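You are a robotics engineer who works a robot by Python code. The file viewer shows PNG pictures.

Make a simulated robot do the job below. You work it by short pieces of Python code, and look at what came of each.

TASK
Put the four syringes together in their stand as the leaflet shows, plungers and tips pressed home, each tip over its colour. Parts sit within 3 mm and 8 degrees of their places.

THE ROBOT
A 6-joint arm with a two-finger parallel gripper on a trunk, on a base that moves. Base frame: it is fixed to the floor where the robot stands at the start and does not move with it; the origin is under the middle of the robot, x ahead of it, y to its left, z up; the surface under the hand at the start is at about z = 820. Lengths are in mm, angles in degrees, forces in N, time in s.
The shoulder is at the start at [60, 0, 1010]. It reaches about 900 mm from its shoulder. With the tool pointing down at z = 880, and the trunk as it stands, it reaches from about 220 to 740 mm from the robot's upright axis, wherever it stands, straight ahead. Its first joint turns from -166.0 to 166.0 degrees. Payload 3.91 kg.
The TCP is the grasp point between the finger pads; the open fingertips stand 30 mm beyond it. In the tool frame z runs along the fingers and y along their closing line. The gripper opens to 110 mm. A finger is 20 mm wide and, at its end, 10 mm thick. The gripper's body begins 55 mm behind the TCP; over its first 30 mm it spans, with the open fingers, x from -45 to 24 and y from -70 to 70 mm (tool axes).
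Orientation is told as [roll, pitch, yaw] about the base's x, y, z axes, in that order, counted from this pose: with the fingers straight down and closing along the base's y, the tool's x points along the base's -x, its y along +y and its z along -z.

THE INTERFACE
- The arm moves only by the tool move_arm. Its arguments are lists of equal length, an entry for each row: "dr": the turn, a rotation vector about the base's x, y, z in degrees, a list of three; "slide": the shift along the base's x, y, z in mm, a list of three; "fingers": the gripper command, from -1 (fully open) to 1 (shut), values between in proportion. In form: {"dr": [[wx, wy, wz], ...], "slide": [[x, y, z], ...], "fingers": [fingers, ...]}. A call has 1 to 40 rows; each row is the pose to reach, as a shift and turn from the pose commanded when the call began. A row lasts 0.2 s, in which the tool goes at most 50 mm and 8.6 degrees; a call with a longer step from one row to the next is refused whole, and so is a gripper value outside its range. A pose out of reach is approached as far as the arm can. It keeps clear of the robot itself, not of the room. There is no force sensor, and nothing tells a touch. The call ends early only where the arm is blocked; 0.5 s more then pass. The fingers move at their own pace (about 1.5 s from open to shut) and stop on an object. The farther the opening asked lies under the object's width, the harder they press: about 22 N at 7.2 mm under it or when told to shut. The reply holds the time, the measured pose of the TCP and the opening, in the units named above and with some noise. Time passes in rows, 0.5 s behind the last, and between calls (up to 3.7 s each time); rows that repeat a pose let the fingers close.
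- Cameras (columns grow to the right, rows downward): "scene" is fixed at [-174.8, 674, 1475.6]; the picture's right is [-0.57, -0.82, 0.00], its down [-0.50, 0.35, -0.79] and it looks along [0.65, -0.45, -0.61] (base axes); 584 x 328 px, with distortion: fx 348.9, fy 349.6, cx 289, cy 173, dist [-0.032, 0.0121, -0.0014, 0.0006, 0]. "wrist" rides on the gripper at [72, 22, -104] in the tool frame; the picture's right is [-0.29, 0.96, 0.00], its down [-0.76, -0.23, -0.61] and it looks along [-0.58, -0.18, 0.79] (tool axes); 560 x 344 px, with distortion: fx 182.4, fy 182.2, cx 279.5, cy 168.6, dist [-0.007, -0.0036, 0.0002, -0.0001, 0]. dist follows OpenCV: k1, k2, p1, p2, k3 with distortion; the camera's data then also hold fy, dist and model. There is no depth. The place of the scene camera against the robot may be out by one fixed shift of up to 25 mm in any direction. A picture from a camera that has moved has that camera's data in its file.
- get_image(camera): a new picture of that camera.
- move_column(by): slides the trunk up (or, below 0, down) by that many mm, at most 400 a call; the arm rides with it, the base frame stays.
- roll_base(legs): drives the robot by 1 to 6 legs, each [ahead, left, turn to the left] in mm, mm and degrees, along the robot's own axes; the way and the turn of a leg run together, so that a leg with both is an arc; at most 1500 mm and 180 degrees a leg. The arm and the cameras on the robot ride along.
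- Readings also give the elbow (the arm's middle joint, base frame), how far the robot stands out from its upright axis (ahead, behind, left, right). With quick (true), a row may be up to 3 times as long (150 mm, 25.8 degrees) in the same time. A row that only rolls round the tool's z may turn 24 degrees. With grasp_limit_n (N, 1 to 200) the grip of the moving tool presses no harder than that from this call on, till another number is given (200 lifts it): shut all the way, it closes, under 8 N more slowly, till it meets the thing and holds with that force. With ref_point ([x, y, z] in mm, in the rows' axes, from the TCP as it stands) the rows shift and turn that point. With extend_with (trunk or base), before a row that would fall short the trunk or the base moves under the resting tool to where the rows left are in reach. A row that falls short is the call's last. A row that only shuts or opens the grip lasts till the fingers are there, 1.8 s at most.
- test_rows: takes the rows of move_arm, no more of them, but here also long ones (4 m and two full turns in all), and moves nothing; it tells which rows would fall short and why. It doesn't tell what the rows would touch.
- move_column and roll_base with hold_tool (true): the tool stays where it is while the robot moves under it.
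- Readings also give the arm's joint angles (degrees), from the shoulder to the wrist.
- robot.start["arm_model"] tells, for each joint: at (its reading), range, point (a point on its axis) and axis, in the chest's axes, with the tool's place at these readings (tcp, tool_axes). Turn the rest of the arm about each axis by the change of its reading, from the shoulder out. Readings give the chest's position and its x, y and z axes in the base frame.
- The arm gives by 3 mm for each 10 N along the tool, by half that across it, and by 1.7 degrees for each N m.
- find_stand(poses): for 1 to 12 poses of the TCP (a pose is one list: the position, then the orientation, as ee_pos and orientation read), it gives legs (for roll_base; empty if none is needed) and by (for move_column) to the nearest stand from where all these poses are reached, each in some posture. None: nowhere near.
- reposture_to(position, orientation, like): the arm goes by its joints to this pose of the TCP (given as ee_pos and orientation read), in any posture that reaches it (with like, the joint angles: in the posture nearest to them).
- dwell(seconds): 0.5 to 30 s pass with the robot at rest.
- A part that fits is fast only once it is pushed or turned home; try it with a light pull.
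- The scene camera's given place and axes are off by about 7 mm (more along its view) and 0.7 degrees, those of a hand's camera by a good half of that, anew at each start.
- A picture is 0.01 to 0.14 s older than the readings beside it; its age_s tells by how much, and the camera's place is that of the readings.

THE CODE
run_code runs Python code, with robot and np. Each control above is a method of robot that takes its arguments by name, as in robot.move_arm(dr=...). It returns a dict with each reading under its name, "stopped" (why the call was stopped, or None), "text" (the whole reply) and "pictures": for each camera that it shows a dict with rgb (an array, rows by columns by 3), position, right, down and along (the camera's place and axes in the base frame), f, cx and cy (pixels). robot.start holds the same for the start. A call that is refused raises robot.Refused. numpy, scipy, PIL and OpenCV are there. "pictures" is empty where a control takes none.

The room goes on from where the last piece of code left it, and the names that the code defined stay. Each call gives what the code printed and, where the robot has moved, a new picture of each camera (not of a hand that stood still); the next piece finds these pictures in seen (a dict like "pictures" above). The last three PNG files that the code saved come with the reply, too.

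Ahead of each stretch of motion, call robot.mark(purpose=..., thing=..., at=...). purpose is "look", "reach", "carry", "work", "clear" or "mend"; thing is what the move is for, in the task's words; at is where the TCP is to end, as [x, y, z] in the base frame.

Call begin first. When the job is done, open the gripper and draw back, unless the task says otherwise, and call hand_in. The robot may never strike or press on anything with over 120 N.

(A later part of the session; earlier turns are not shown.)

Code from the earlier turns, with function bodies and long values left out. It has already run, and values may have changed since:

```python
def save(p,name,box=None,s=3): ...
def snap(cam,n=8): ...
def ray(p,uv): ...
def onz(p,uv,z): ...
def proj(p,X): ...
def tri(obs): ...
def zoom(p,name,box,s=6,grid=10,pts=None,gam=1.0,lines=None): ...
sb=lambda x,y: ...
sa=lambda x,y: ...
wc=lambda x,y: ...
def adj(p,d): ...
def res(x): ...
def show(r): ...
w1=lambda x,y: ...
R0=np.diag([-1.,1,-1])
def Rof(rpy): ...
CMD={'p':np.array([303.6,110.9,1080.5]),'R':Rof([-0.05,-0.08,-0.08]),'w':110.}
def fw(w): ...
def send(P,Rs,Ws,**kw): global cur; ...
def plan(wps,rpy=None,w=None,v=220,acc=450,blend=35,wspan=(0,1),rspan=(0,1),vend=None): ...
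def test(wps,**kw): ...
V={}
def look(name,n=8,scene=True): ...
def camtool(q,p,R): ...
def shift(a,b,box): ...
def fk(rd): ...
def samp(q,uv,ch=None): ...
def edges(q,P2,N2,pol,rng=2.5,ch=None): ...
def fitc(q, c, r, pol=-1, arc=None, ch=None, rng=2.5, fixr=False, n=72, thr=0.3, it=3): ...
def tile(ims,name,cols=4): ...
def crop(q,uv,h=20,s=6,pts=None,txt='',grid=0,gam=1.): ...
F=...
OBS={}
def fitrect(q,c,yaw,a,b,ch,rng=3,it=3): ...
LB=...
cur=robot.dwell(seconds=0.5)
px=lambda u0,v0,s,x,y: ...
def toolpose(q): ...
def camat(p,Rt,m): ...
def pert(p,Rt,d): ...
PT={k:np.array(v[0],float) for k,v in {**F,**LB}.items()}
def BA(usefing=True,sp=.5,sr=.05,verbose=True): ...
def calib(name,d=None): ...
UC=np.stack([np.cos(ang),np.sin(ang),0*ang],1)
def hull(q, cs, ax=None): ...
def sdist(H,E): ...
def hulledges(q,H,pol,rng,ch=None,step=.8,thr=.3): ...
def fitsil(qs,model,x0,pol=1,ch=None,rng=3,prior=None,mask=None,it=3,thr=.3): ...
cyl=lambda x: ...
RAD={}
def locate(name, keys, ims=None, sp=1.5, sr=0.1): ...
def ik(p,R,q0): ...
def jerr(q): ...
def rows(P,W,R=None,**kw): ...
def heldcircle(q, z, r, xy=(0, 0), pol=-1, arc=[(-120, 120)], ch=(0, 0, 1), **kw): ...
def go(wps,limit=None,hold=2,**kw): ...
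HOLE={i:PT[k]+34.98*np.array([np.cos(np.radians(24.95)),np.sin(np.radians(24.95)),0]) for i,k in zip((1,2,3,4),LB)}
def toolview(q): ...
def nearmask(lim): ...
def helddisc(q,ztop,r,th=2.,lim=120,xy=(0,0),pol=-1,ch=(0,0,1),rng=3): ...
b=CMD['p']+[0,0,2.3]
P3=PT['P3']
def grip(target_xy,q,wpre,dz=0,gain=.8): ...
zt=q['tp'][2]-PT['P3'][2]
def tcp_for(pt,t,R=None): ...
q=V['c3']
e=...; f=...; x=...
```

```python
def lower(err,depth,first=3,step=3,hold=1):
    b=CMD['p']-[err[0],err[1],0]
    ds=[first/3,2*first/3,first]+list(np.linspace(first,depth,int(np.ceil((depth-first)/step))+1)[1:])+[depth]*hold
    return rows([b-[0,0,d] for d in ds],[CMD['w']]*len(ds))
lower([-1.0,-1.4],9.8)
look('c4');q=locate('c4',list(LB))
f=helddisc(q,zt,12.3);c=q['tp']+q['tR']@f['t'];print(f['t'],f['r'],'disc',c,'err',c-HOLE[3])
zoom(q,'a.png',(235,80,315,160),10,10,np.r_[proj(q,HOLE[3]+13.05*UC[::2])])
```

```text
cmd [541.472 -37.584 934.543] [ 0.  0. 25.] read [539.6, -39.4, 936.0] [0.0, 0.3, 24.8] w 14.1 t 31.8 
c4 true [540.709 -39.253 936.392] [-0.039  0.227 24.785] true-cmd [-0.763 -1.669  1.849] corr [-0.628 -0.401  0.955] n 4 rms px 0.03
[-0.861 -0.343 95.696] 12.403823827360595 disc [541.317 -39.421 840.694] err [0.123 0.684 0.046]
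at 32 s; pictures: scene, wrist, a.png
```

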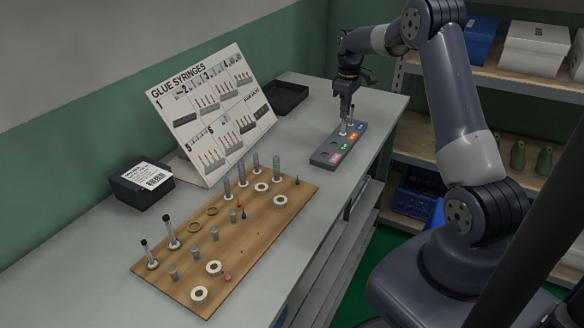

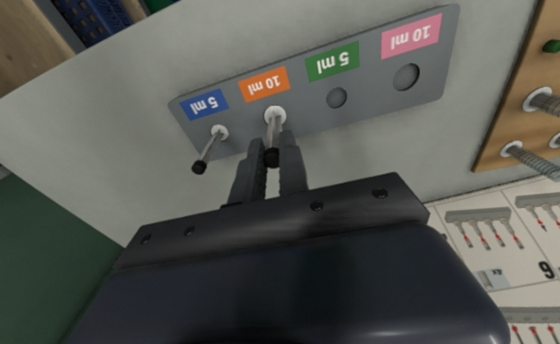

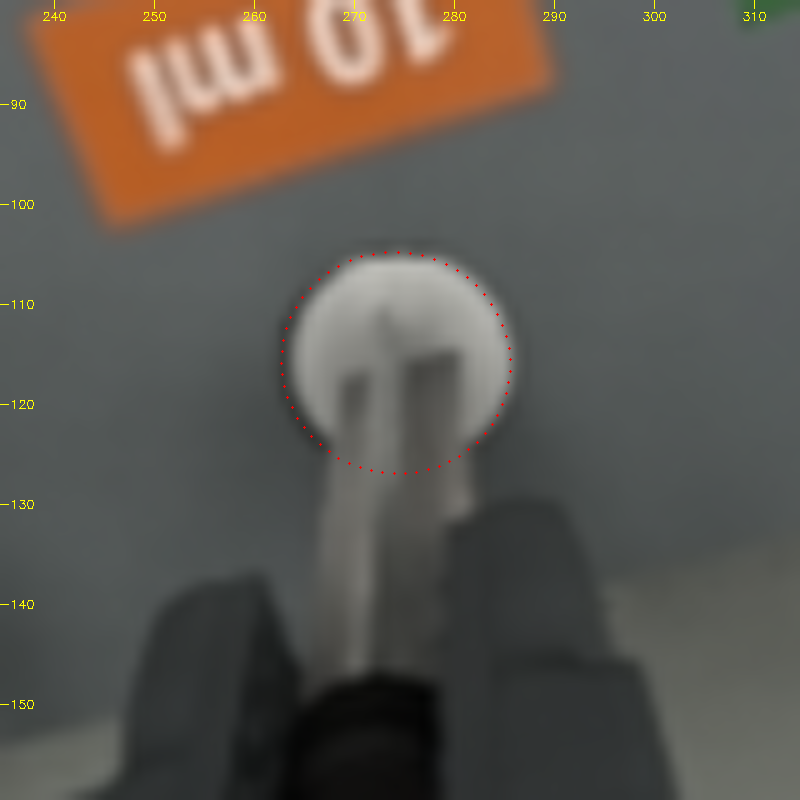

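```python
def release(wopen,up=0.,thing=''):
    b=CMD['p']+[0,0,up];w=cur['gripper_width'];return rows([b,b,b],[w+2,(w+wopen)/2+2,wopen])
robot.mark(purpose='clear',thing='10 ml plunger',at=[541,-38,990])
release(34,1.2)
robot.mark(purpose='reach',thing='5 ml plunger',at=[389,649,912])
P1=PT['P1']
go([[*CMD['p'][:2],995],[P1[0]+.5,P1[1]+.5,985],[P1[0]+.5,P1[1]+.5,913.5]],w=34,blend=28,v=260,wspan=(0,.3))
look('d1');q=locate('d1',['P1','P2','bar4','bar3','bar1','bar2','ringB'])
print('in tool',q['tR'].T@(PT['P1']-q['tp']))
zoom(q,'a.png',(130,0,430,200),4,20)
```

```text
cmd [541.472 -37.584 935.743] [ 0.  0. 25.] read [540.1, -39.6, 936.3] [0.0, 0.3, 24.8] w 34.3 t 32.9 
cmd [389.32  650.007 913.5  ] [ 0.  0. 25.] read [386.4, 650.3, 913.4] [0.0, 0.3, 24.8] w 34.3 t 38.0 
d1 true [387.634 651.705 913.656] [-0.018  0.31  24.804] true-cmd [-1.686  1.698  0.156] corr [ 0.475  0.939 -0.455] n 5 rms px 0.06
in tool [-0.608 -2.466 83.633]
at 38 s; pictures: scene, wrist, a.png
```

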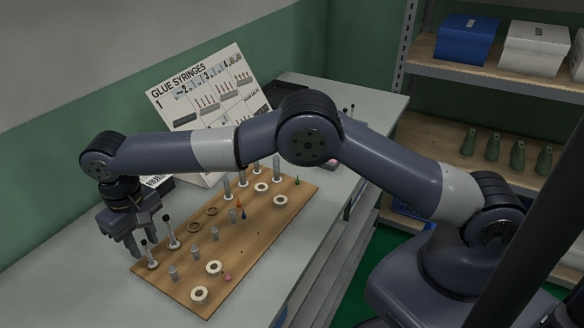

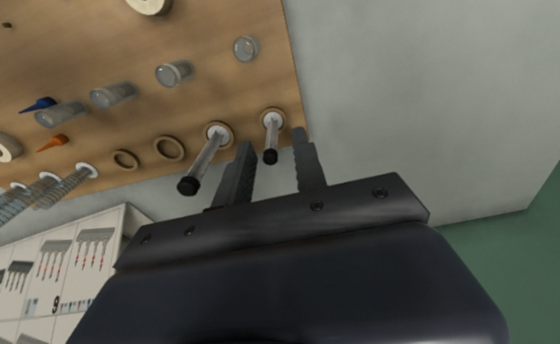

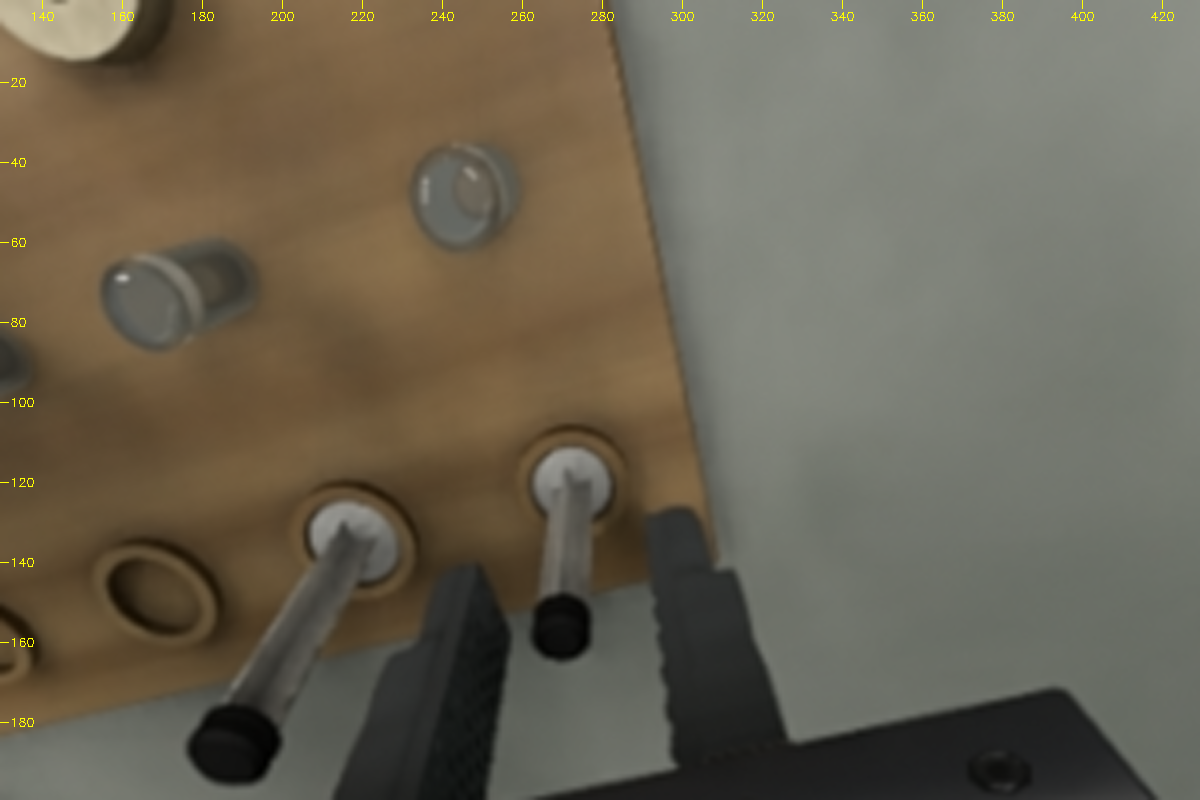

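```python
grip(PT['P1'],q,18)
look('d2');q=locate('d2',['P2','bar4','bar3','bar1','bar2','ringB'])
zt=q['tp'][2]-PT['P1'][2];f=helddisc(q,zt,10.3);print(f['t'],f['r'],f['rms'])
if abs(cur['gripper_width']-10.4)<1.5:
    T=tcp_for(HOLE[2]+[0,0,8],f['t']+[.5,.3,0])+[0.7,1.8,0]
    robot.mark(purpose='carry',thing='5 ml plunger',at=list(T-[0,0,9]))
    go([[*CMD['p'][:2],1028],[*(T[:2]+[-12,60]),1020],[*T[:2],T[2]+28],T],blend=35,v=260)
    look('d3');q=locate('d3',list(LB))
    f=helddisc(q,zt,10.3);c=q['tp']+q['tR']@f['t'];print(f['t'],f['r'],'disc',c,'err',c-HOLE[2])
    zoom(q,'a.png',(135,65,315,200),6,10,np.r_[proj(q,HOLE[2]+11.1*UC[::2])])
```

```text
cmd [390.269 648.249 913.5  ] [ 0.  0. 25.] read [387.6, 647.8, 912.3] [0.1, 0.1, 24.7] w 10.5 t 39.5 
d2 true [388.489 648.982 912.701] [ 0.178  0.017 24.841] true-cmd [-1.78   0.733 -0.799] corr [-0.194  1.829 -0.602] n 4 rms px 0.03
[-1.38  -0.087 82.679] 10.385407877490355 0.09738465276158272
cmd [511.517  24.667 931.287] [ 0.  0. 25.] read [509.7, 22.6, 931.5] [0.1, 0.1, 24.7] w 10.5 t 44.0 
d3 true [511.393  23.371 931.217] [ 0.201  0.089 24.78 ] true-cmd [-0.124 -1.296 -0.07 ] corr [0.35  0.255 0.318] n 4 rms px 0.03
[-0.601 -0.058 82.679] 10.517811357808133 disc [511.724  23.78  848.538] err [0.2   0.348 7.929]
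at 44 s; pictures: scene, wrist, a.png
```

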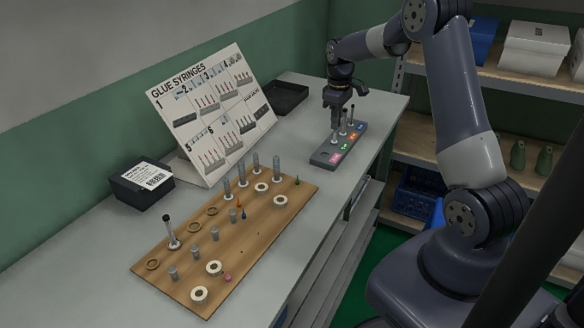

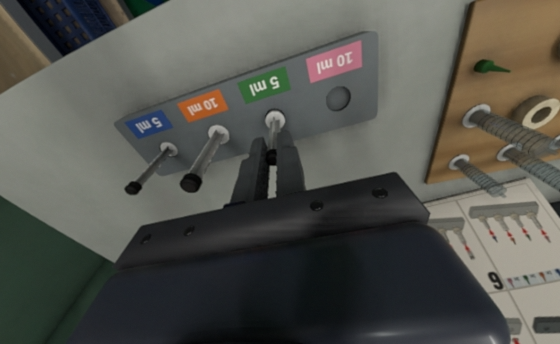

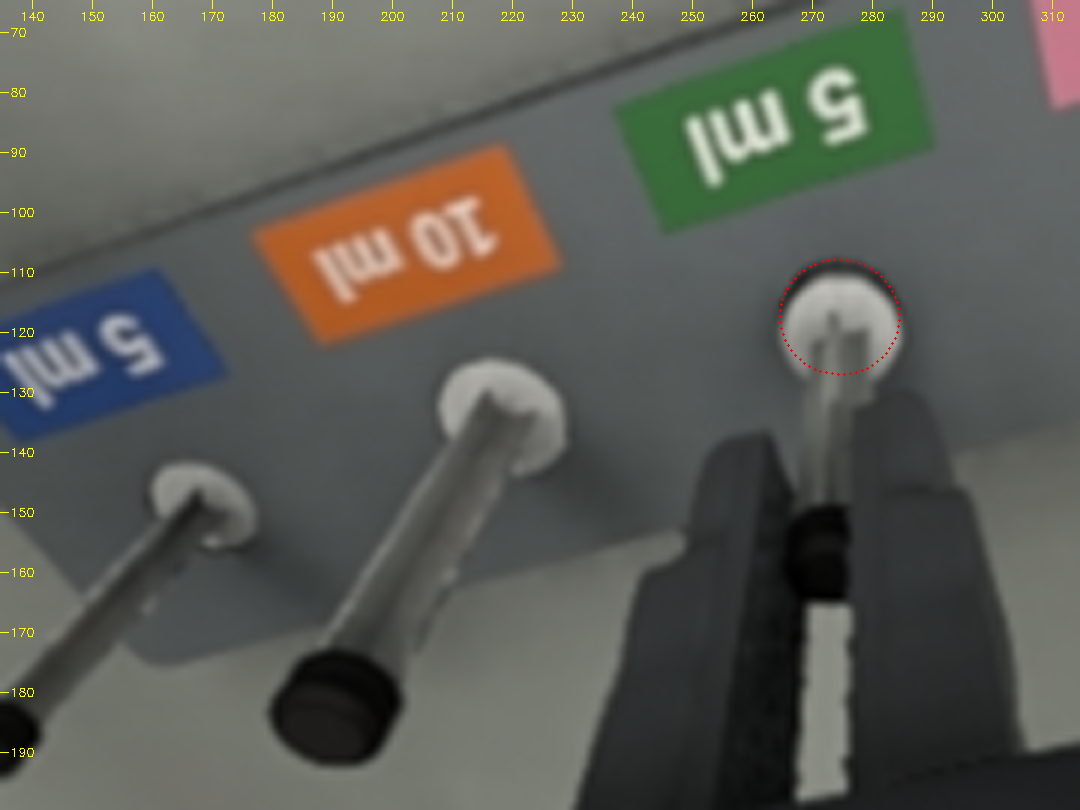

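```python
lower([0.1,0.15],9.8,first=4.5)
look('d4');q=locate('d4',list(LB))
f=helddisc(q,zt,10.3);c=q['tp']+q['tR']@f['t'];print(f['t'],f['r'],'disc',c,'err',c-HOLE[2])
zoom(q,'a.png',(235,80,315,160),8,10,np.r_[proj(q,HOLE[2]+11.1*UC[::2])])
```

```text
cmd [511.417  24.517 921.487] [ 0.  0. 25.] read [509.7, 21.7, 923.3] [0.4, -0.1, 24.8] w 10.5 t 45.4 
d4 true [510.155  22.993 922.453] [ 0.209 -0.127 24.804] true-cmd [-1.262 -1.524  0.965] corr [-0.062 -0.333 -0.327] n 4 rms px 0.04
[-1.126 -0.197 82.679] 10.379263262103741 disc [511.3    23.637 839.777] err [-0.225  0.206 -0.832]
at 45 s; pictures: scene, wrist, a.png
```

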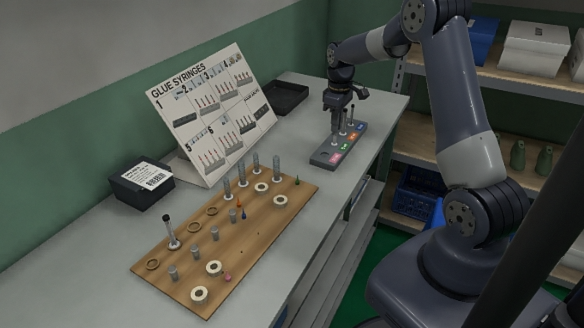

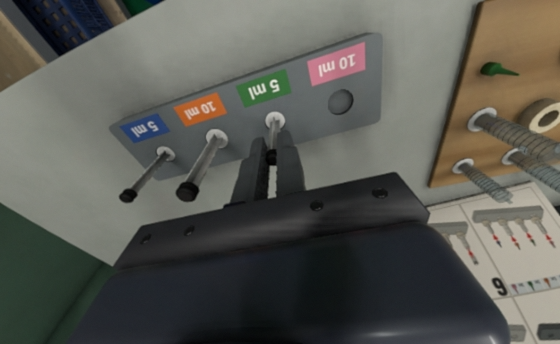

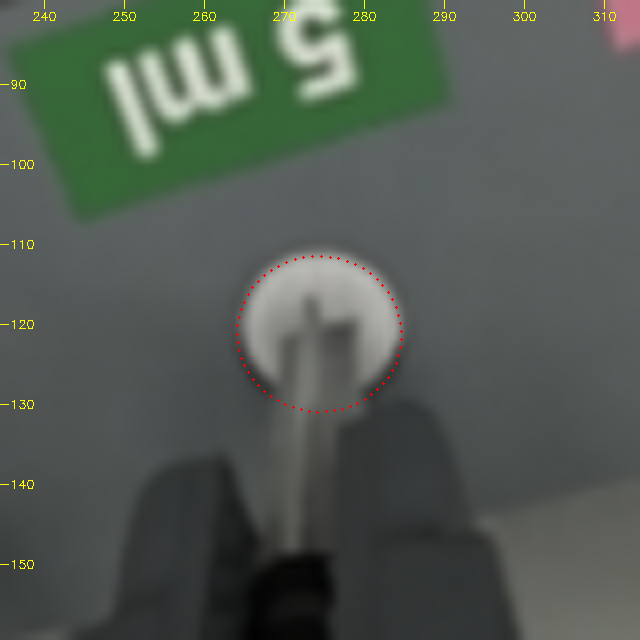

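```python
robot.mark(purpose='clear',thing='5 ml plunger',at=[511,24,985])
release(32,.6)
robot.mark(purpose='reach',thing='10 ml plunger',at=[415,590,927])
P2=PT['P2']
go([[*CMD['p'][:2],985],[P2[0]+.8,P2[1]-1,985],[P2[0]+.8,P2[1]-1,928]],w=38,blend=28,v=260,wspan=(0,.3))
look('e1');q=locate('e1',['P2','bar4','bar3','bar1','bar2','ringB'])
t_=q['tR'].T@(PT['P2']-q['tp']);print('in tool',t_)
assert np.abs(t_[:2]).max()<5
grip(PT['P2'],q,22)
look('e2');q=locate('e2',['bar4','bar3','bar1','bar2','ringB'])
zt=q['tp'][2]-PT['P2'][2];f=helddisc(q,zt,12.3);print(f['t'],f['r'],f['rms'])
if abs(cur['gripper_width']-14.2)<1.5:
    T=tcp_for(HOLE[1]+[0,0,8],f['t']+[.5,.3,0])+[0.4,1.4,0]
    robot.mark(purpose='carry',thing='10 ml plunger',at=list(T-[0,0,9]))
    go([[*CMD['p'][:2],1030],[*(T[:2]+[-8,55]),1030],[*T[:2],T[2]+28],T],blend=35,v=260)
    look('e3');q=locate('e3',list(LB))
    f=helddisc(q,zt,12.3);c=q['tp']+q['tR']@f['t'];print(f['t'],f['r'],'disc',c,'err',c-HOLE[1])
    zoom(q,'a.png',(90,65,315,220),5,10,np.r_[proj(q,HOLE[1]+13.05*UC[::2])])
    zoom(q,'b.png',(340,0,560,344),4,20)
```

```text
cmd [511.417  24.517 922.087] [ 0.  0. 25.] read [509.6, 22.1, 922.8] [0.2, 0.4, 24.7] w 32.2 t 46.9 
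cmd [415.414 588.651 928.   ] [ 0.  0. 25.] read [415.3, 585.8, 928.4] [0.2, 0.2, 25.0] w 38.0 t 51.4 
e1 true [415.681 587.352 928.047] [ 0.17   0.07  25.019] true-cmd [ 0.267 -1.299  0.047] corr [-0.588  0.232 -1.058] n 5 rms px 0.07
in tool [-0.126  2.244 98.013]
cmd [414.561 590.491 928.   ] [ 0.  0. 25.] read [413.6, 587.4, 929.0] [0.2, 0.3, 25.0] w 14.1 t 52.9 
e2 true [415.365 589.088 928.12 ] [ 0.094  0.213 25.011] true-cmd [ 0.804 -1.403  0.12 ] corr [-0.428  0.593 -1.268] n 5 rms px 0.08
[-0.594 -0.533 98.08 ] 12.342804711687716 0.1010118382462869
cmd [481.873  88.458 946.72 ] [ 0.  0. 25.] read [477.7, 88.1, 948.9] [0.0, 0.2, 25.0] w 14.1 t 56.8 
e3 true [479.26   88.337 947.076] [-0.003  0.239 25.048] true-cmd [-2.612 -0.121  0.356] corr [ 0.035 -0.788 -0.329] n 4 rms px 0.03
[-0.256 -0.349 98.08 ] 12.474854717103671 disc [479.272  87.952 848.996] err [-2.384  1.066  8.356]
at 57 s; pictures: scene, wrist, a.png, b.png
```

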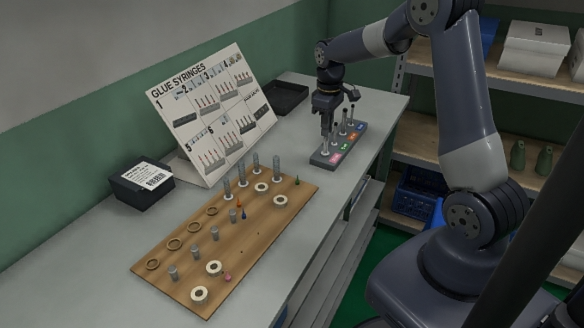

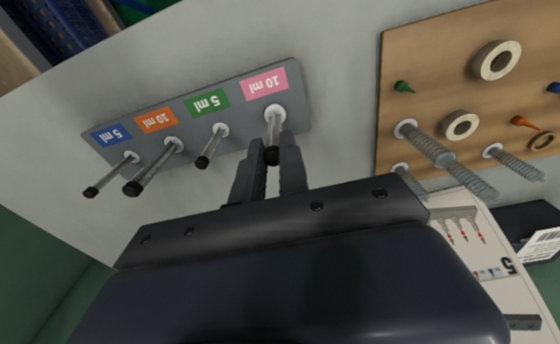

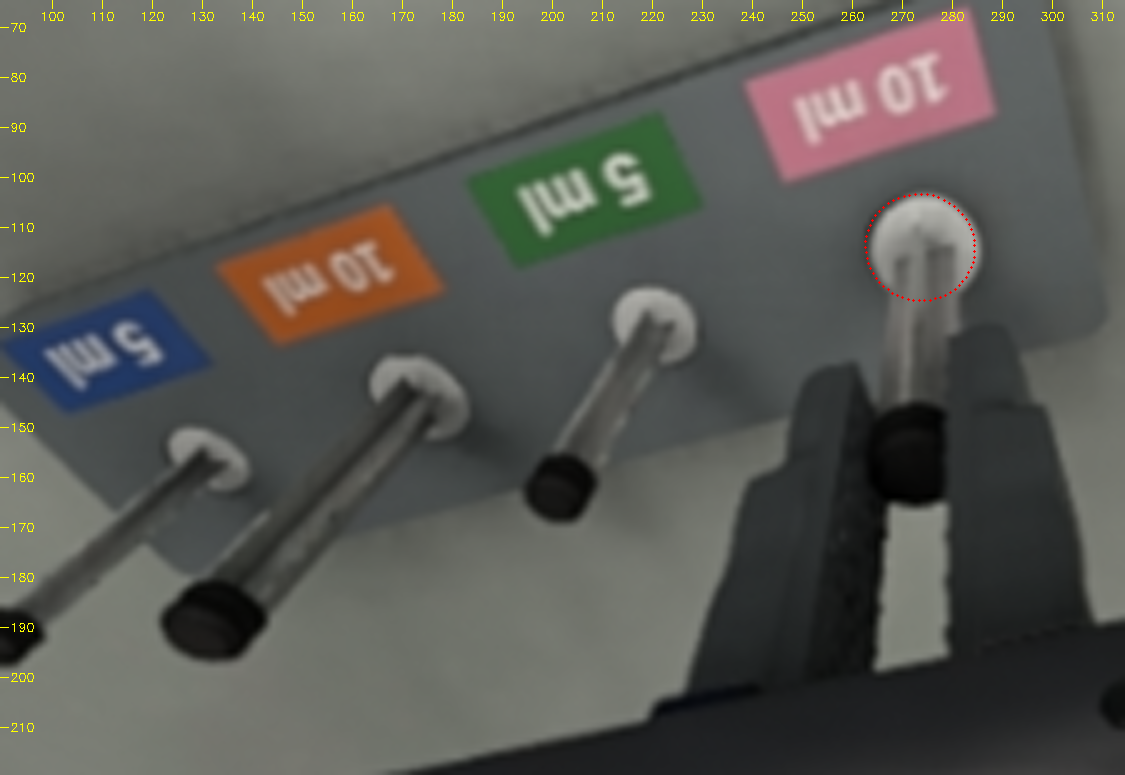

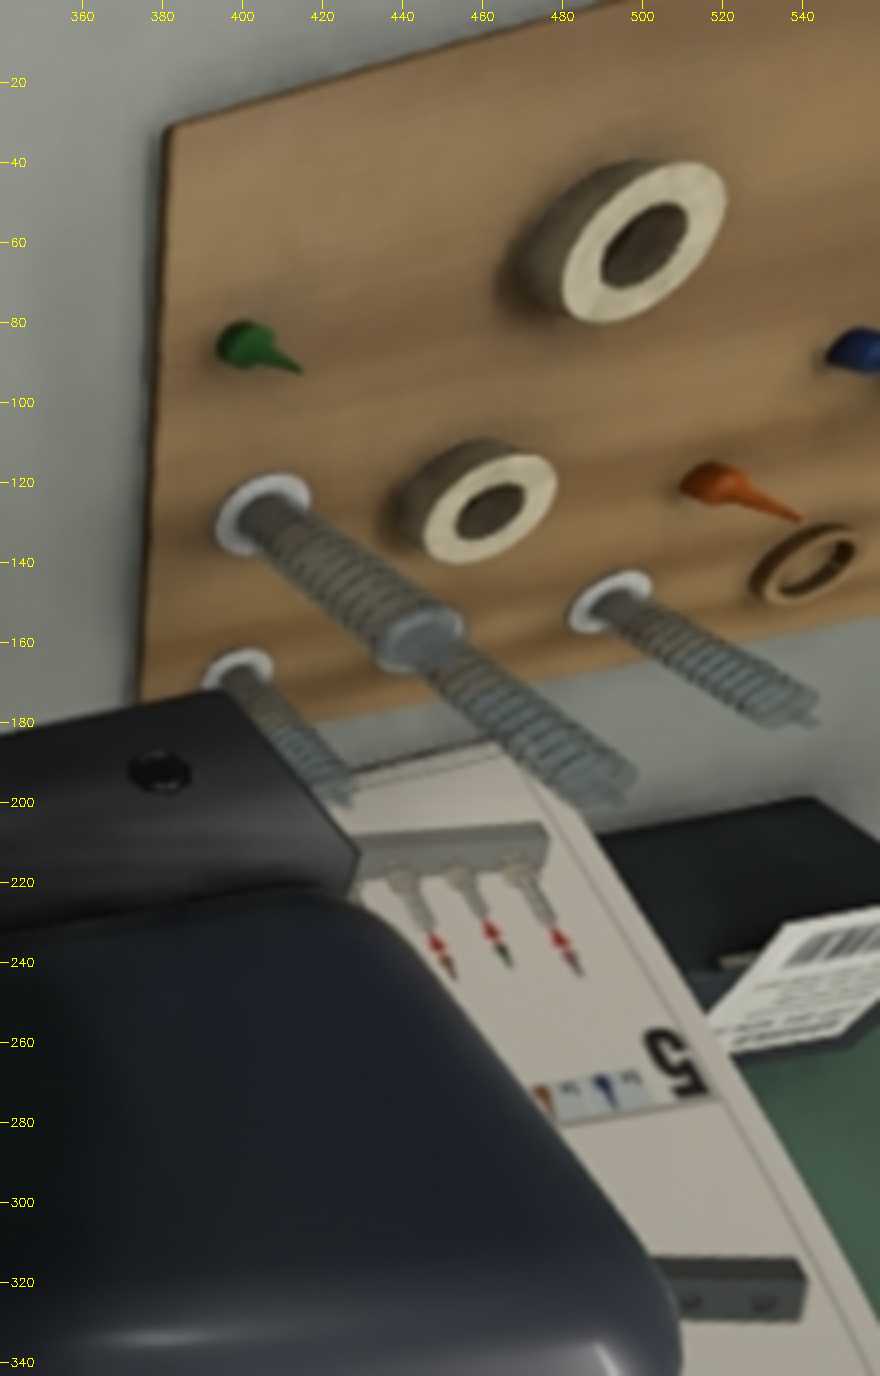

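```python
b=CMD['p']+[2.4,-.9,0];rows([b-[0,0,1.5],b-[0,0,3],b-[0,0,3]],[0]*3)
look('e4');q=locate('e4',list(LB))
f=helddisc(q,zt,12.3);c=q['tp']+q['tR']@f['t'];e=c-HOLE[1];print(f['t'],f['r'],'disc',c,'err',e)
if np.linalg.norm(e[:2])<1.2:
    lower(e*.7,e[2]+1.8,first=1.5)
    look('e5');q=locate('e5',list(LB))
    f=helddisc(q,zt,12.3);c=q['tp']+q['tR']@f['t'];print(f['t'],f['r'],'disc',c,'err',c-HOLE[1])
zoom(q,'a.png',(235,80,315,160),8,10,np.r_[proj(q,HOLE[1]+13.05*UC[::2])])
```

```text
cmd [484.273  87.558 943.72 ] [ 0.  0. 25.] read [481.9, 87.2, 944.5] [0.0, 0.2, 25.0] w 14.1 t 58.2 
e4 true [482.531  87.233 944.587] [ 0.044  0.134 25.036] true-cmd [-1.742 -0.324  0.867] corr [ 0.306 -1.373  1.083] n 4 rms px 0.03
[-0.216 -0.33  98.08 ] 12.51480684215788 disc [482.627  86.998 846.507] err [0.971 0.112 5.867]
cmd [483.593  87.48  936.053] [ 0.  0. 25.] read [480.5, 85.9, 939.2] [0.2, 0.2, 25.1] w 14.1 t 59.8 
e5 true [482.073  86.901 938.204] [ 0.188  0.219 25.043] true-cmd [-1.52  -0.579  2.151] corr [-0.334 -0.206 -0.945] n 4 rms px 0.02
[-0.688 -0.462 98.08 ] 12.34968781617536 disc [482.416  86.906 840.121] err [ 0.76   0.02  -0.519]
at 60 s; pictures: scene, wrist, a.png
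```

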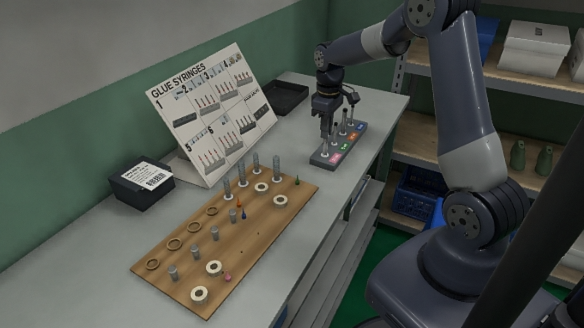

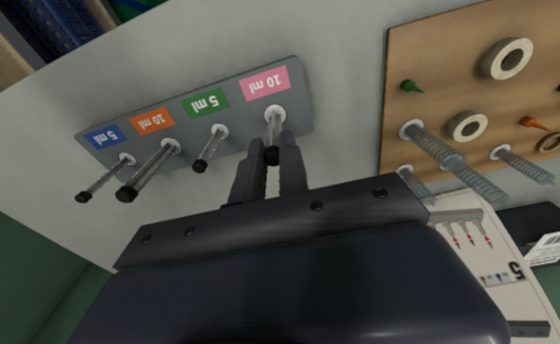

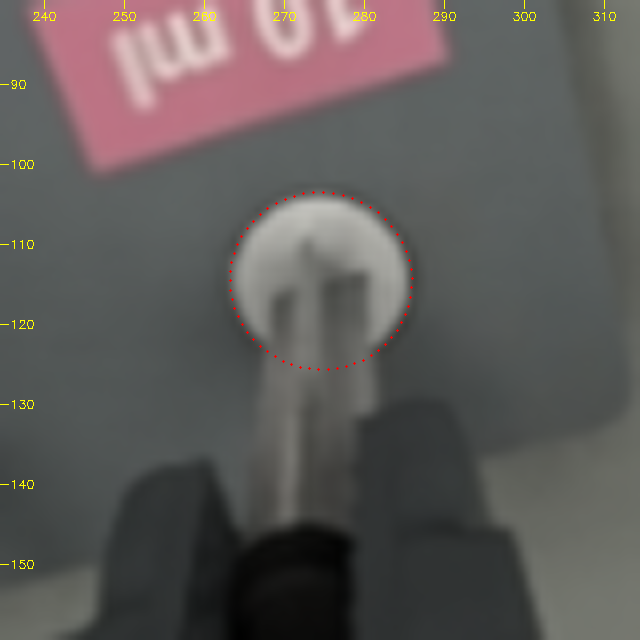

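```python
for v in('b2','b3','c1','c2','c3','c4','d1','d3','d4','e1','e3','e4','e5'):
    OBS[v]=dict(V[v]['obs'])
    q=V[v]
    if v[0] in'bcde' and any(k[0]=='L' for k in OBS[v]):
        for k in('bar1','bar2','bar4','ringA','ringB'):
            uv=proj(q,PT[k])[0]
            if 20<uv[0]<540 and 20<uv[1]<165:
                f=fitc(q,PT[k],RAD[k],-1,arc=None if k[0]=='r' else [(-120,120)],ch=(0,0,1),rng=3)
                if f and f['rms']<.15 and abs(f['r']-RAD[k])<.4:OBS[v][k]=f['uv']
M,D,X=BA(sp=.8,sr=.06)
for v in D: calib(v,D[v])
PT.update(X)
for k in X:print(k,X[k])
HOLE={i:PT[k]+34.98*np.array([np.cos(np.radians(24.95)),np.sin(np.radians(24.95)),0]) for i,k in zip((1,2,3,4),LB)}
for i,k in enumerate(LB):
    f=fitc(V['b1'],HOLE[i+1],[13,11.1][i%2],1,rng=2);print(i+1,f['c']-HOLE[i+1],f['r'])
for i,vs,z,r_ in((4,['c3','c4','d3','d4','e3','e5'],914.5,5.5),(3,['d3','d4','e3','e5'],929.5,7.35),(2,['e3','e4','e5'],914.5,5.5)):
    x,Es,e=fitsil([V[v] for v in vs],cyl,[*HOLE[i][:2],z,z-7,r_],rng=3);print(i,x,x[:2]-HOLE[i][:2],e)
ims=[]
for v,k in(('a4','bar4'),('a3','bar4'),('a3','bar3'),('a3','bar2'),('e3','bar4'),('e3','bar3'),('w0','bar2'),('d3','bar1')):
    zz=893 if k in('bar1','bar4') else 908;q=V[v];ax=proj(q,[[*PT[k][:2],z] for z in np.arange(zz-10,zz+16,5)])
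    ims.append(crop(q,ax[2],18,9,ax,v+k))
tile(ims,'a.png',4)
```

```text
mount [ 0.839  5.018 -2.589 -0.188  0.073 -0.203  9.595  1.056] sd [0.445 0.201 0.73  0.039 0.079 0.043 0.132 0.214] cost 42.3124921522935
w0 [ 0.25  -0.172 -0.26  -0.032  0.007 -0.002] rms 0.34
w1 [ 0.718  0.434 -0.675  0.003 -0.007  0.007] rms 0.31
a1 [-0.339  1.351  0.398  0.006 -0.005  0.055] rms 0.4
a3 [-0.518 -0.275  0.039 -0.03   0.003 -0.011] rms 0.23
b1 [ 0.15  -0.173  0.725  0.046 -0.001 -0.02 ] rms 0.25
a4 [-0.335 -0.923  1.436  0.01   0.024  0.004] rms 0.31
a5 [ 0.264 -0.51  -0.152  0.017  0.012 -0.006] rms 0.26
b2 [-0.941  0.674 -0.238  0.004  0.006  0.005] rms 0.1
b3 [ 0.455  0.572  0.203  0.007 -0.001 -0.018] rms 0.12
c1 [-0.861  0.73  -1.059 -0.007  0.041  0.034] rms 0.42
c2 [ 0.787  0.605 -0.21   0.035 -0.022 -0.007] rms 0.56
c3 [ 0.316 -1.012 -0.178 -0.007  0.004 -0.024] rms 0.25
c4 [-0.635 -0.008  0.823 -0.01   0.012  0.038] rms 0.19
d1 [ 0.459  0.379  0.021 -0.002 -0.006  0.018] rms 0.43
d3 [ 0.392  0.507  0.27  -0.018 -0.002  0.013] rms 0.12
d4 [-0.041 -0.063 -0.279  0.004  0.001  0.05 ] rms 0.16
e1 [-0.543 -0.222 -0.381 -0.    -0.013 -0.03 ] rms 0.52
e3 [ 0.088 -0.636 -0.174  0.035 -0.006 -0.047] rms 0.26
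e4 [ 0.437 -1.244  0.946 -0.046 -0.013 -0.087] rms 0.23
e5 [-0.232 -0.073 -0.992 -0.008 -0.014  0.004] rms 0.23
fing None rms 0.72
Lblue [ 539.056 -117.897  840.973]
Lgreen [479.667   8.954 840.968]
Lor [509.334 -54.456 841.011]
Lpink [449.918  72.36  841.028]
P1 [388.645 648.928 830.798]
P2 [414.449 589.191 830.797]
P3 [440.422 529.534 830.763]
P4 [466.151 469.761 830.772]
bar1 [543.633 290.789 828.891]
bar2 [479.567 263.111 828.794]
bar3 [517.838 350.495 828.92 ]
bar4 [492.03  410.089 828.878]
ringA [390.428 310.613 841.59 ]
ringB [462.977 323.926 841.625]
1 [ 0.05  -0.353  0.   ] 12.97768268490334
2 [-0.075 -0.027  0.   ] 11.007627803164766
3 [0.025 0.046 0.   ] 13.059124471526552
4 [-0.03   0.122  0.   ] 11.149254565979529
4 [ 570.476 -102.821  914.647  907.225    5.41 ] [-0.295  0.321] 0.10105468134428444
3 [540.87  -39.273 930.717 923.359   7.262] [-0.18   0.427] 0.10077936886936802
2 [510.129  24.231 916.517 909.767   5.527] [-1.253  0.521] 0.09453854384454724
at 60 s; pictures: a.png
```

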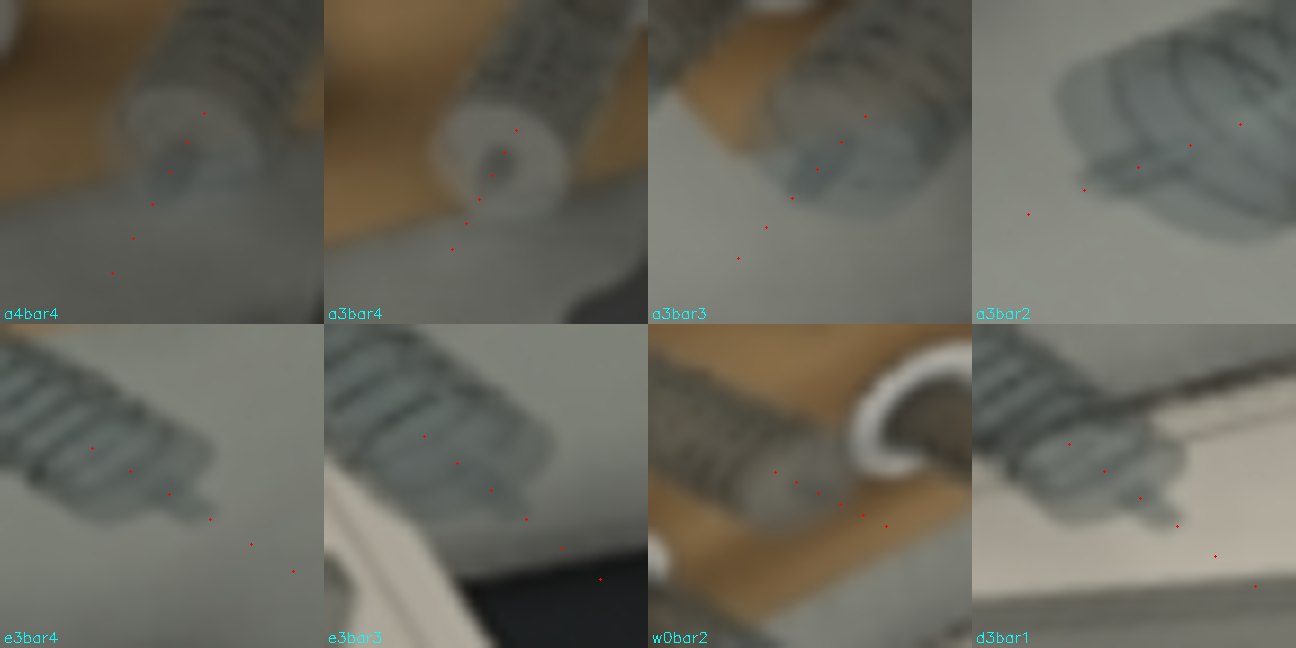

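```python
for k in F:
    if k[0]!='P':
        rs=[fitc(V[v],PT[k],RAD[k],-1,arc=None if k[0]=='r' else [(-120,120)],ch=(0,0,1))['r'] for v in OBS if k in OBS[v]];RAD[k]=np.median(rs)
robot.mark(purpose='clear',thing='10 ml plunger',at=[483,87,985])
release(36,1.5)
robot.mark(purpose='reach',thing='5 ml barrel',at=[544,291,895])
B=PT['bar1']
go([[*CMD['p'][:2],985],[B[0],B[1],975],[B[0],B[1],895.5]],w=36,blend=28,v=220,wspan=(0,.3))
look('f1');q=locate('f1',['bar1','bar4','bar3','bar2','ringA','ringB','Lpink','Lgreen','Lor'])
t_=q['tR'].T@(B-q['tp']);print('in tool',t_)
zoom(q,'a.png',(220,70,340,200),8,10)
zoom(q,'b.png',(0,0,220,344),3,20)
```

```text
cmd [483.593  87.48  937.553] [ 0.  0. 25.] read [481.0, 86.3, 938.0] [-0.2, 0.2, 25.0] w 35.9 t 60.9 
cmd [543.633 290.789 895.5  ] [ 0.  0. 25.] read [539.9, 288.7, 894.9] [-0.2, 0.2, 25.0] w 35.9 t 64.0 
f1 true [541.332 289.494 895.048] [-0.186  0.13  25.064] true-cmd [-2.301 -1.294 -0.452] corr [0.387 0.31  1.666] n 5 rms px 0.05
in tool [-2.784  0.413 66.15 ]
at 64 s; pictures: scene, wrist, a.png, b.png
```

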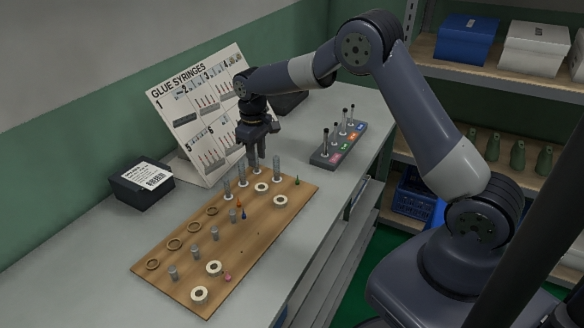

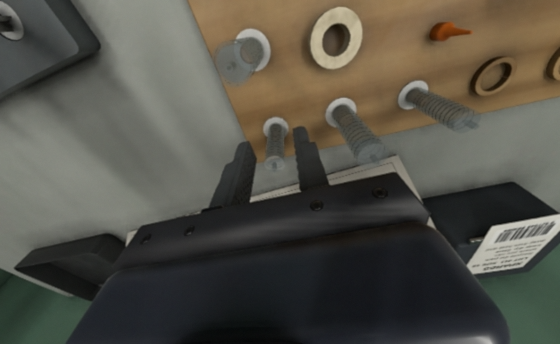

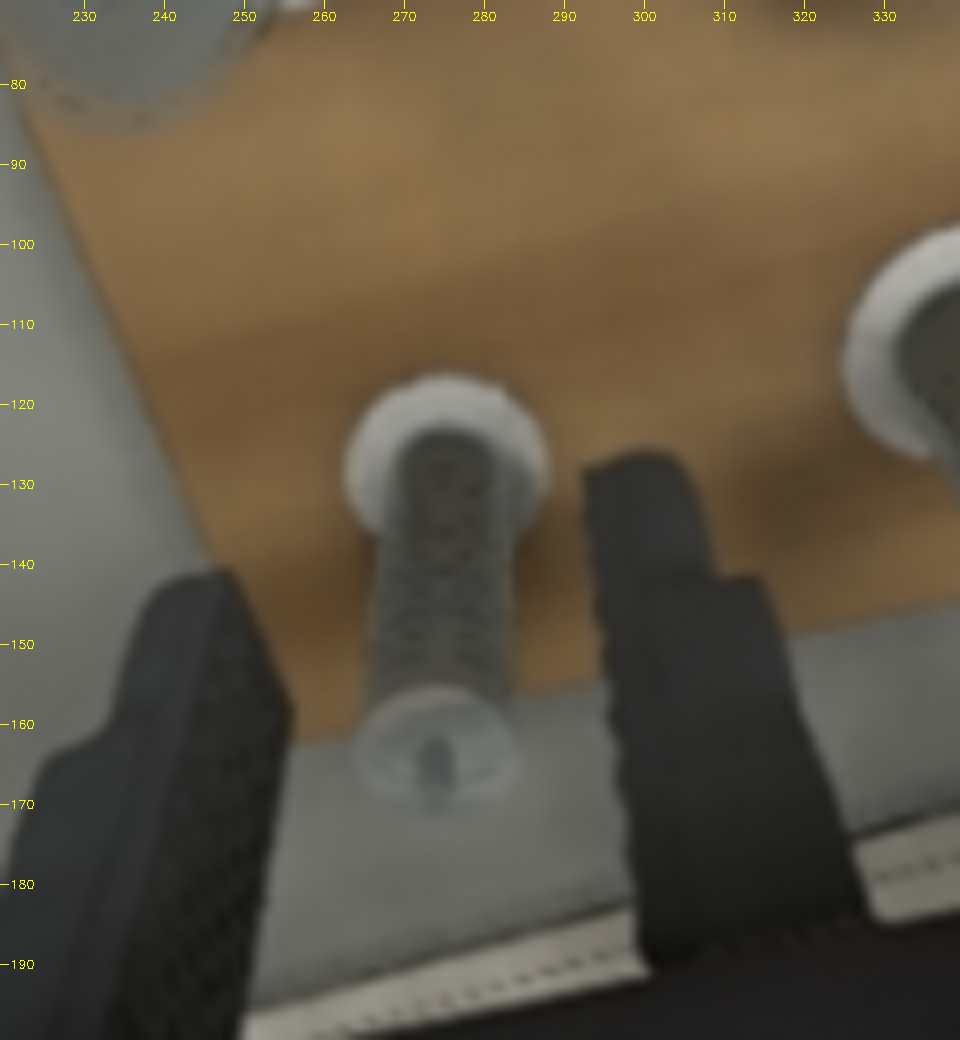

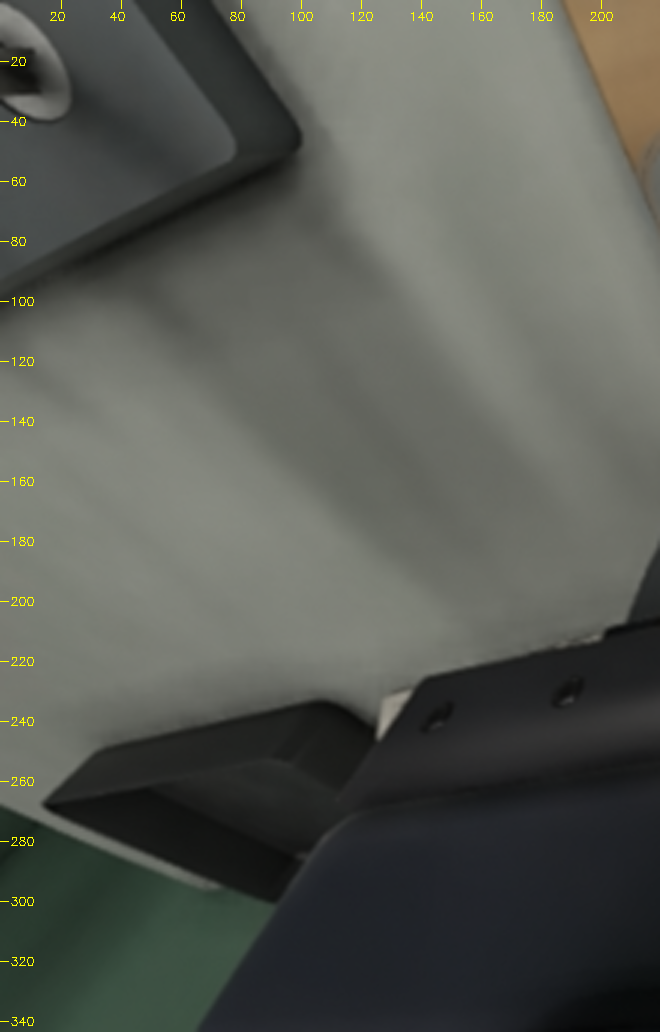

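```python
grip(B,q,22,gain=.72)
look('f2');q=locate('f2',['bar4','bar3','bar2','ringA','ringB'])
zt=q['tp'][2]-B[2];f=helddisc(q,zt,12.8);print(f['t'],f['r'],f['rms'])
PL={4:np.array([570.5,-102.8,915.0]),3:np.array([540.9,-39.3,930.3])}
if abs(cur['gripper_width']-13.5)<2:
    T=tcp_for(PL[4]+[0,0,10],f['t'])+[0.6,1.2,0]
    robot.mark(purpose='carry',thing='5 ml barrel',at=list(T-[0,0,69]))
    go([[*CMD['p'][:2],1020],[*T[:2],1022],T],blend=28,v=220)
    look('f3');q=locate('f3',list(LB))
    f=helddisc(q,zt,12.8);c=q['tp']+q['tR']@f['t'];print(f['t'],f['r'],'flange',c,'err',c-PL[4])
    zoom(q,'a.png',(235,60,395,190),8,10,f['E'])
```

```text
cmd [545.29  291.721 895.5  ] [ 0.  0. 25.] read [543.1, 288.1, 895.4] [-0.3, 0.2, 25.1] w 15.1 t 65.4 
f2 true [543.398 290.053 895.375] [-0.2    0.233 25.064] true-cmd [-1.892 -1.668 -0.125] corr [-0.024  0.174  0.354] n 4 rms px 0.03
[-1.827 -0.6   66.485] 12.81918595319588 0.09592943718471111
cmd [ 569.191 -101.828  991.485] [ 0.  0. 25.] read [566.8, -104.5, 992.5] [0.0, 0.1, 25.1] w 15.1 t 69.7 
f3 true [ 567.215 -104.401  991.751] [ 0.021  0.013 25.058] true-cmd [-1.976 -2.573  0.266] corr [ 0.371 -0.133 -0.315] n 4 rms px 0.02
[-1.774 -0.373 66.485] 12.946472589109902 flange [ 568.956 -103.972  925.266] err [-1.544 -1.172 10.266]
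at 70 s; pictures: scene, wrist, a.png
```

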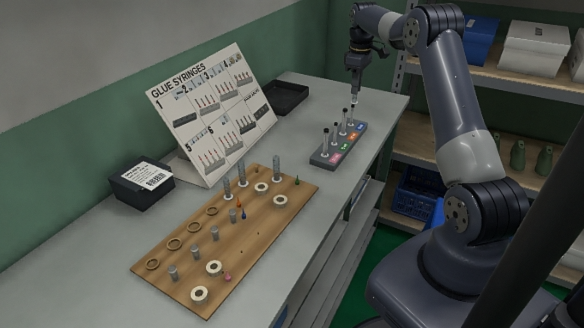

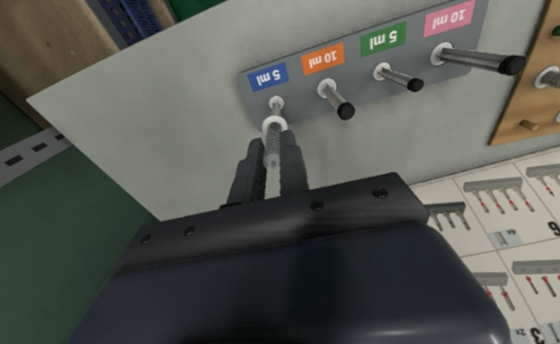

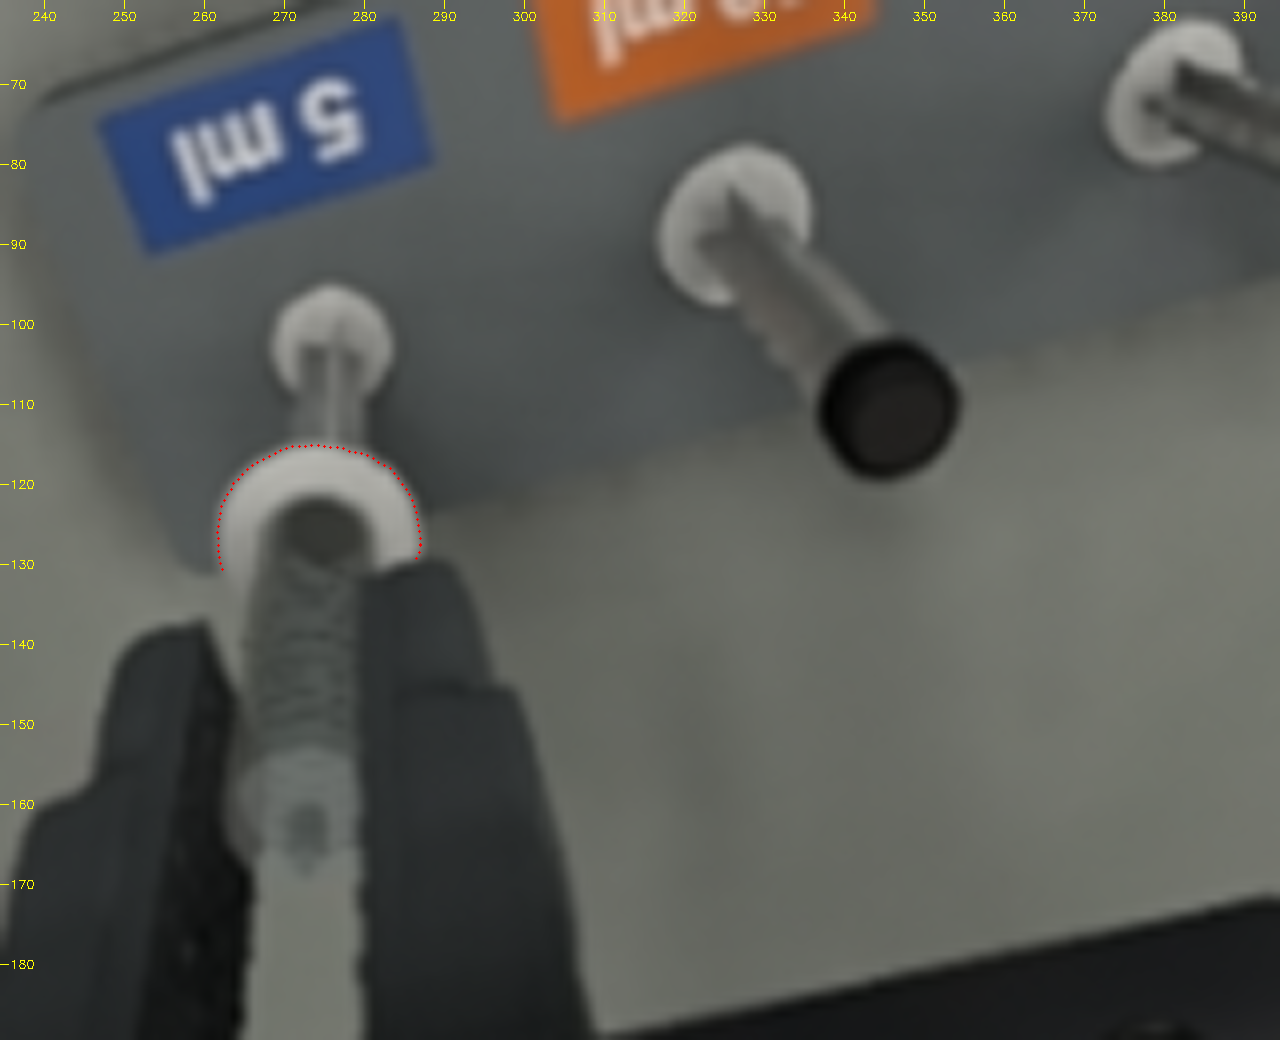

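```python
ims=[]
for i,vs,z,r_ in((4,['c3','c4','d3','d4','e3','e5'],914.5,5.5),(3,['d3','d4','e3','e5','f3'],929.5,7.35),(2,['e3','e4','e5','f3'],914.5,5.5),(1,['f3'],930.3,7.35)):
    x,Es,e=fitsil([V[v] for v in vs],cyl,[*HOLE[i][:2],z,z-7.2,r_],rng=3,prior=None if i>1 else [5,5,.05,.05,1]);print(i,x,x[:2]-HOLE[i][:2],e)
    f=fitc(V['f3'],HOLE[i]-[0,0,.5],[12.3,10.3][i%2==0],-1,arc=[(-115,115)],ch=(0,0,1));print('   disc',f['c']-HOLE[i],f['r'])
    PL[i]=x[:3].copy()
    ims.append(crop(V[vs[-1]],Es[-1].mean(0),20,6,Es[-1],str(i)))
tile(ims,'a.png',4)
zoom(V['f3'],'b.png',(420,60,560,344),5,20)
```

```text
4 [ 570.478 -102.822  914.644  907.225    5.411] [-0.294  0.32 ] 0.10221971293390421
   disc [-0.414  0.079 -0.5  ] 10.23981144789776
3 [540.893 -39.313 930.641 923.322   7.272] [-0.157  0.387] 0.10289049937350989
   disc [-0.003  0.307 -0.5  ] 12.393013208965993
2 [511.043  23.716 915.322 908.485   5.569] [-0.339  0.007] 0.09721838668863077
   disc [-0.276 -0.013 -0.5  ] 10.232949627191271
1 [481.382  86.168 930.301 923.099   7.33 ] [-0.252 -0.948] 0.09035999829315966
   disc [-0.086 -0.636 -0.5  ] 12.087212037958883
at 70 s; pictures: a.png, b.png
```

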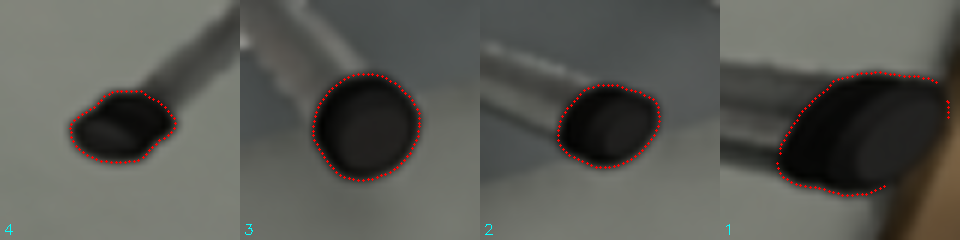

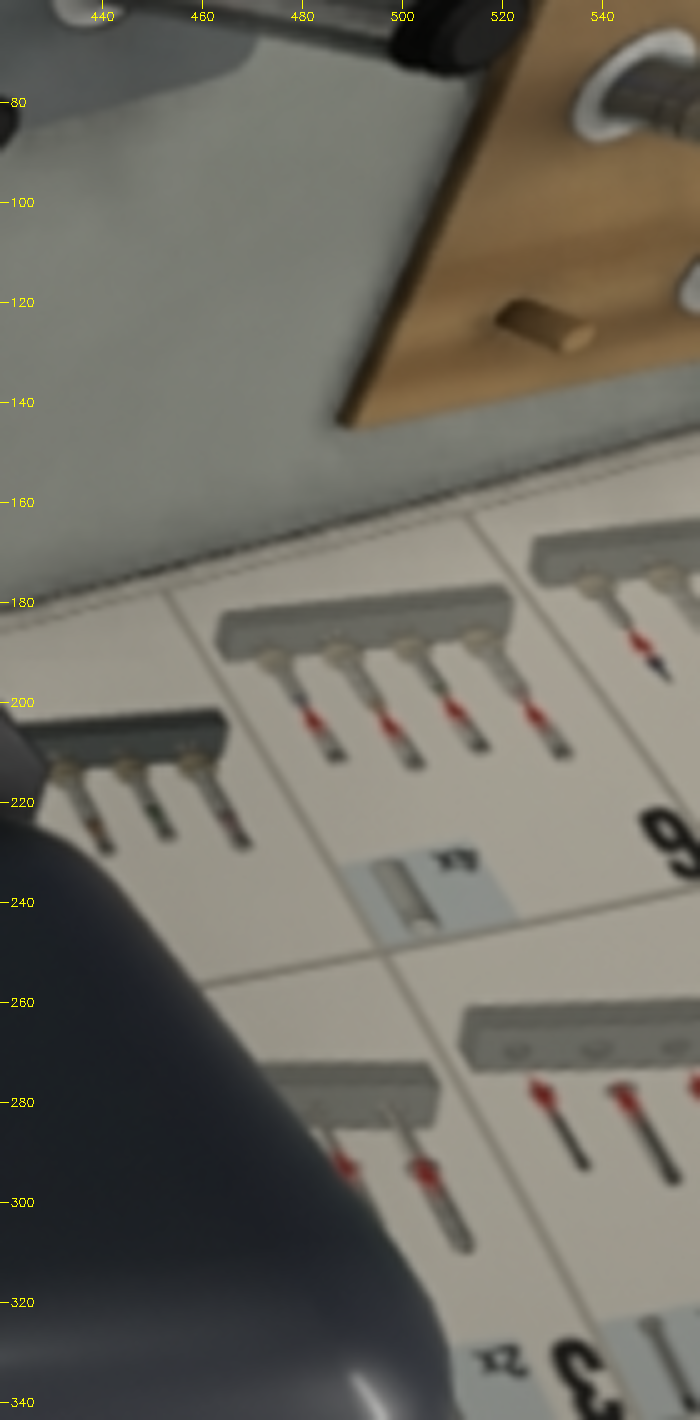

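```python
PL[4]=np.array([570.42,-102.92,915.0])
def flange(name,r,tgt):
    look(name);q=locate(name,list(LB))
    f=helddisc(q,zt,r,lim=100);c=q['tp']+q['tR']@f['t'];e=c-tgt;print('  held',f['t'],'r %.2f'%f['r'],'err',e);return q,e,f
def nudge(e,dz,gain=.75,hold=2):
    b=CMD['p']-np.r_[e[:2],0]*gain;n=max(2,int(np.ceil(abs(dz)/3)))
    return rows([b+[0,0,dz*(i+1)/n] for i in range(n)]+[b+[0,0,dz]]*(hold-1),[CMD['w']]*(n+hold-1))
nudge(np.array([-1.5,-1.05]),-5.3)
q,e,f=flange('f4',12.9,PL[4])
if np.linalg.norm(e[:2])<.7:
    nudge(e,-9,gain=.6)
    q,e,f=flange('f5',12.9,PL[4])
zoom(q,'a.png',(235,80,315,180),9,10,f['E'])
```

```text
cmd [ 570.316 -101.041  986.185] [ 0.  0. 25.] read [568.1, -102.1, 988.0] [0.0, 0.1, 25.1] w 15.1 t 70.5 
f4 true [ 568.794 -102.104  987.465] [-0.007  0.105 25.061] true-cmd [-1.522 -1.064  1.281] corr [ 0.958 -0.017  1.501] n 4 rms px 0.01
  held [-1.865 -0.372 66.485] r 13.00 err [0.114 1.21  5.977]
at 70 s; pictures: scene, wrist, a.png
```

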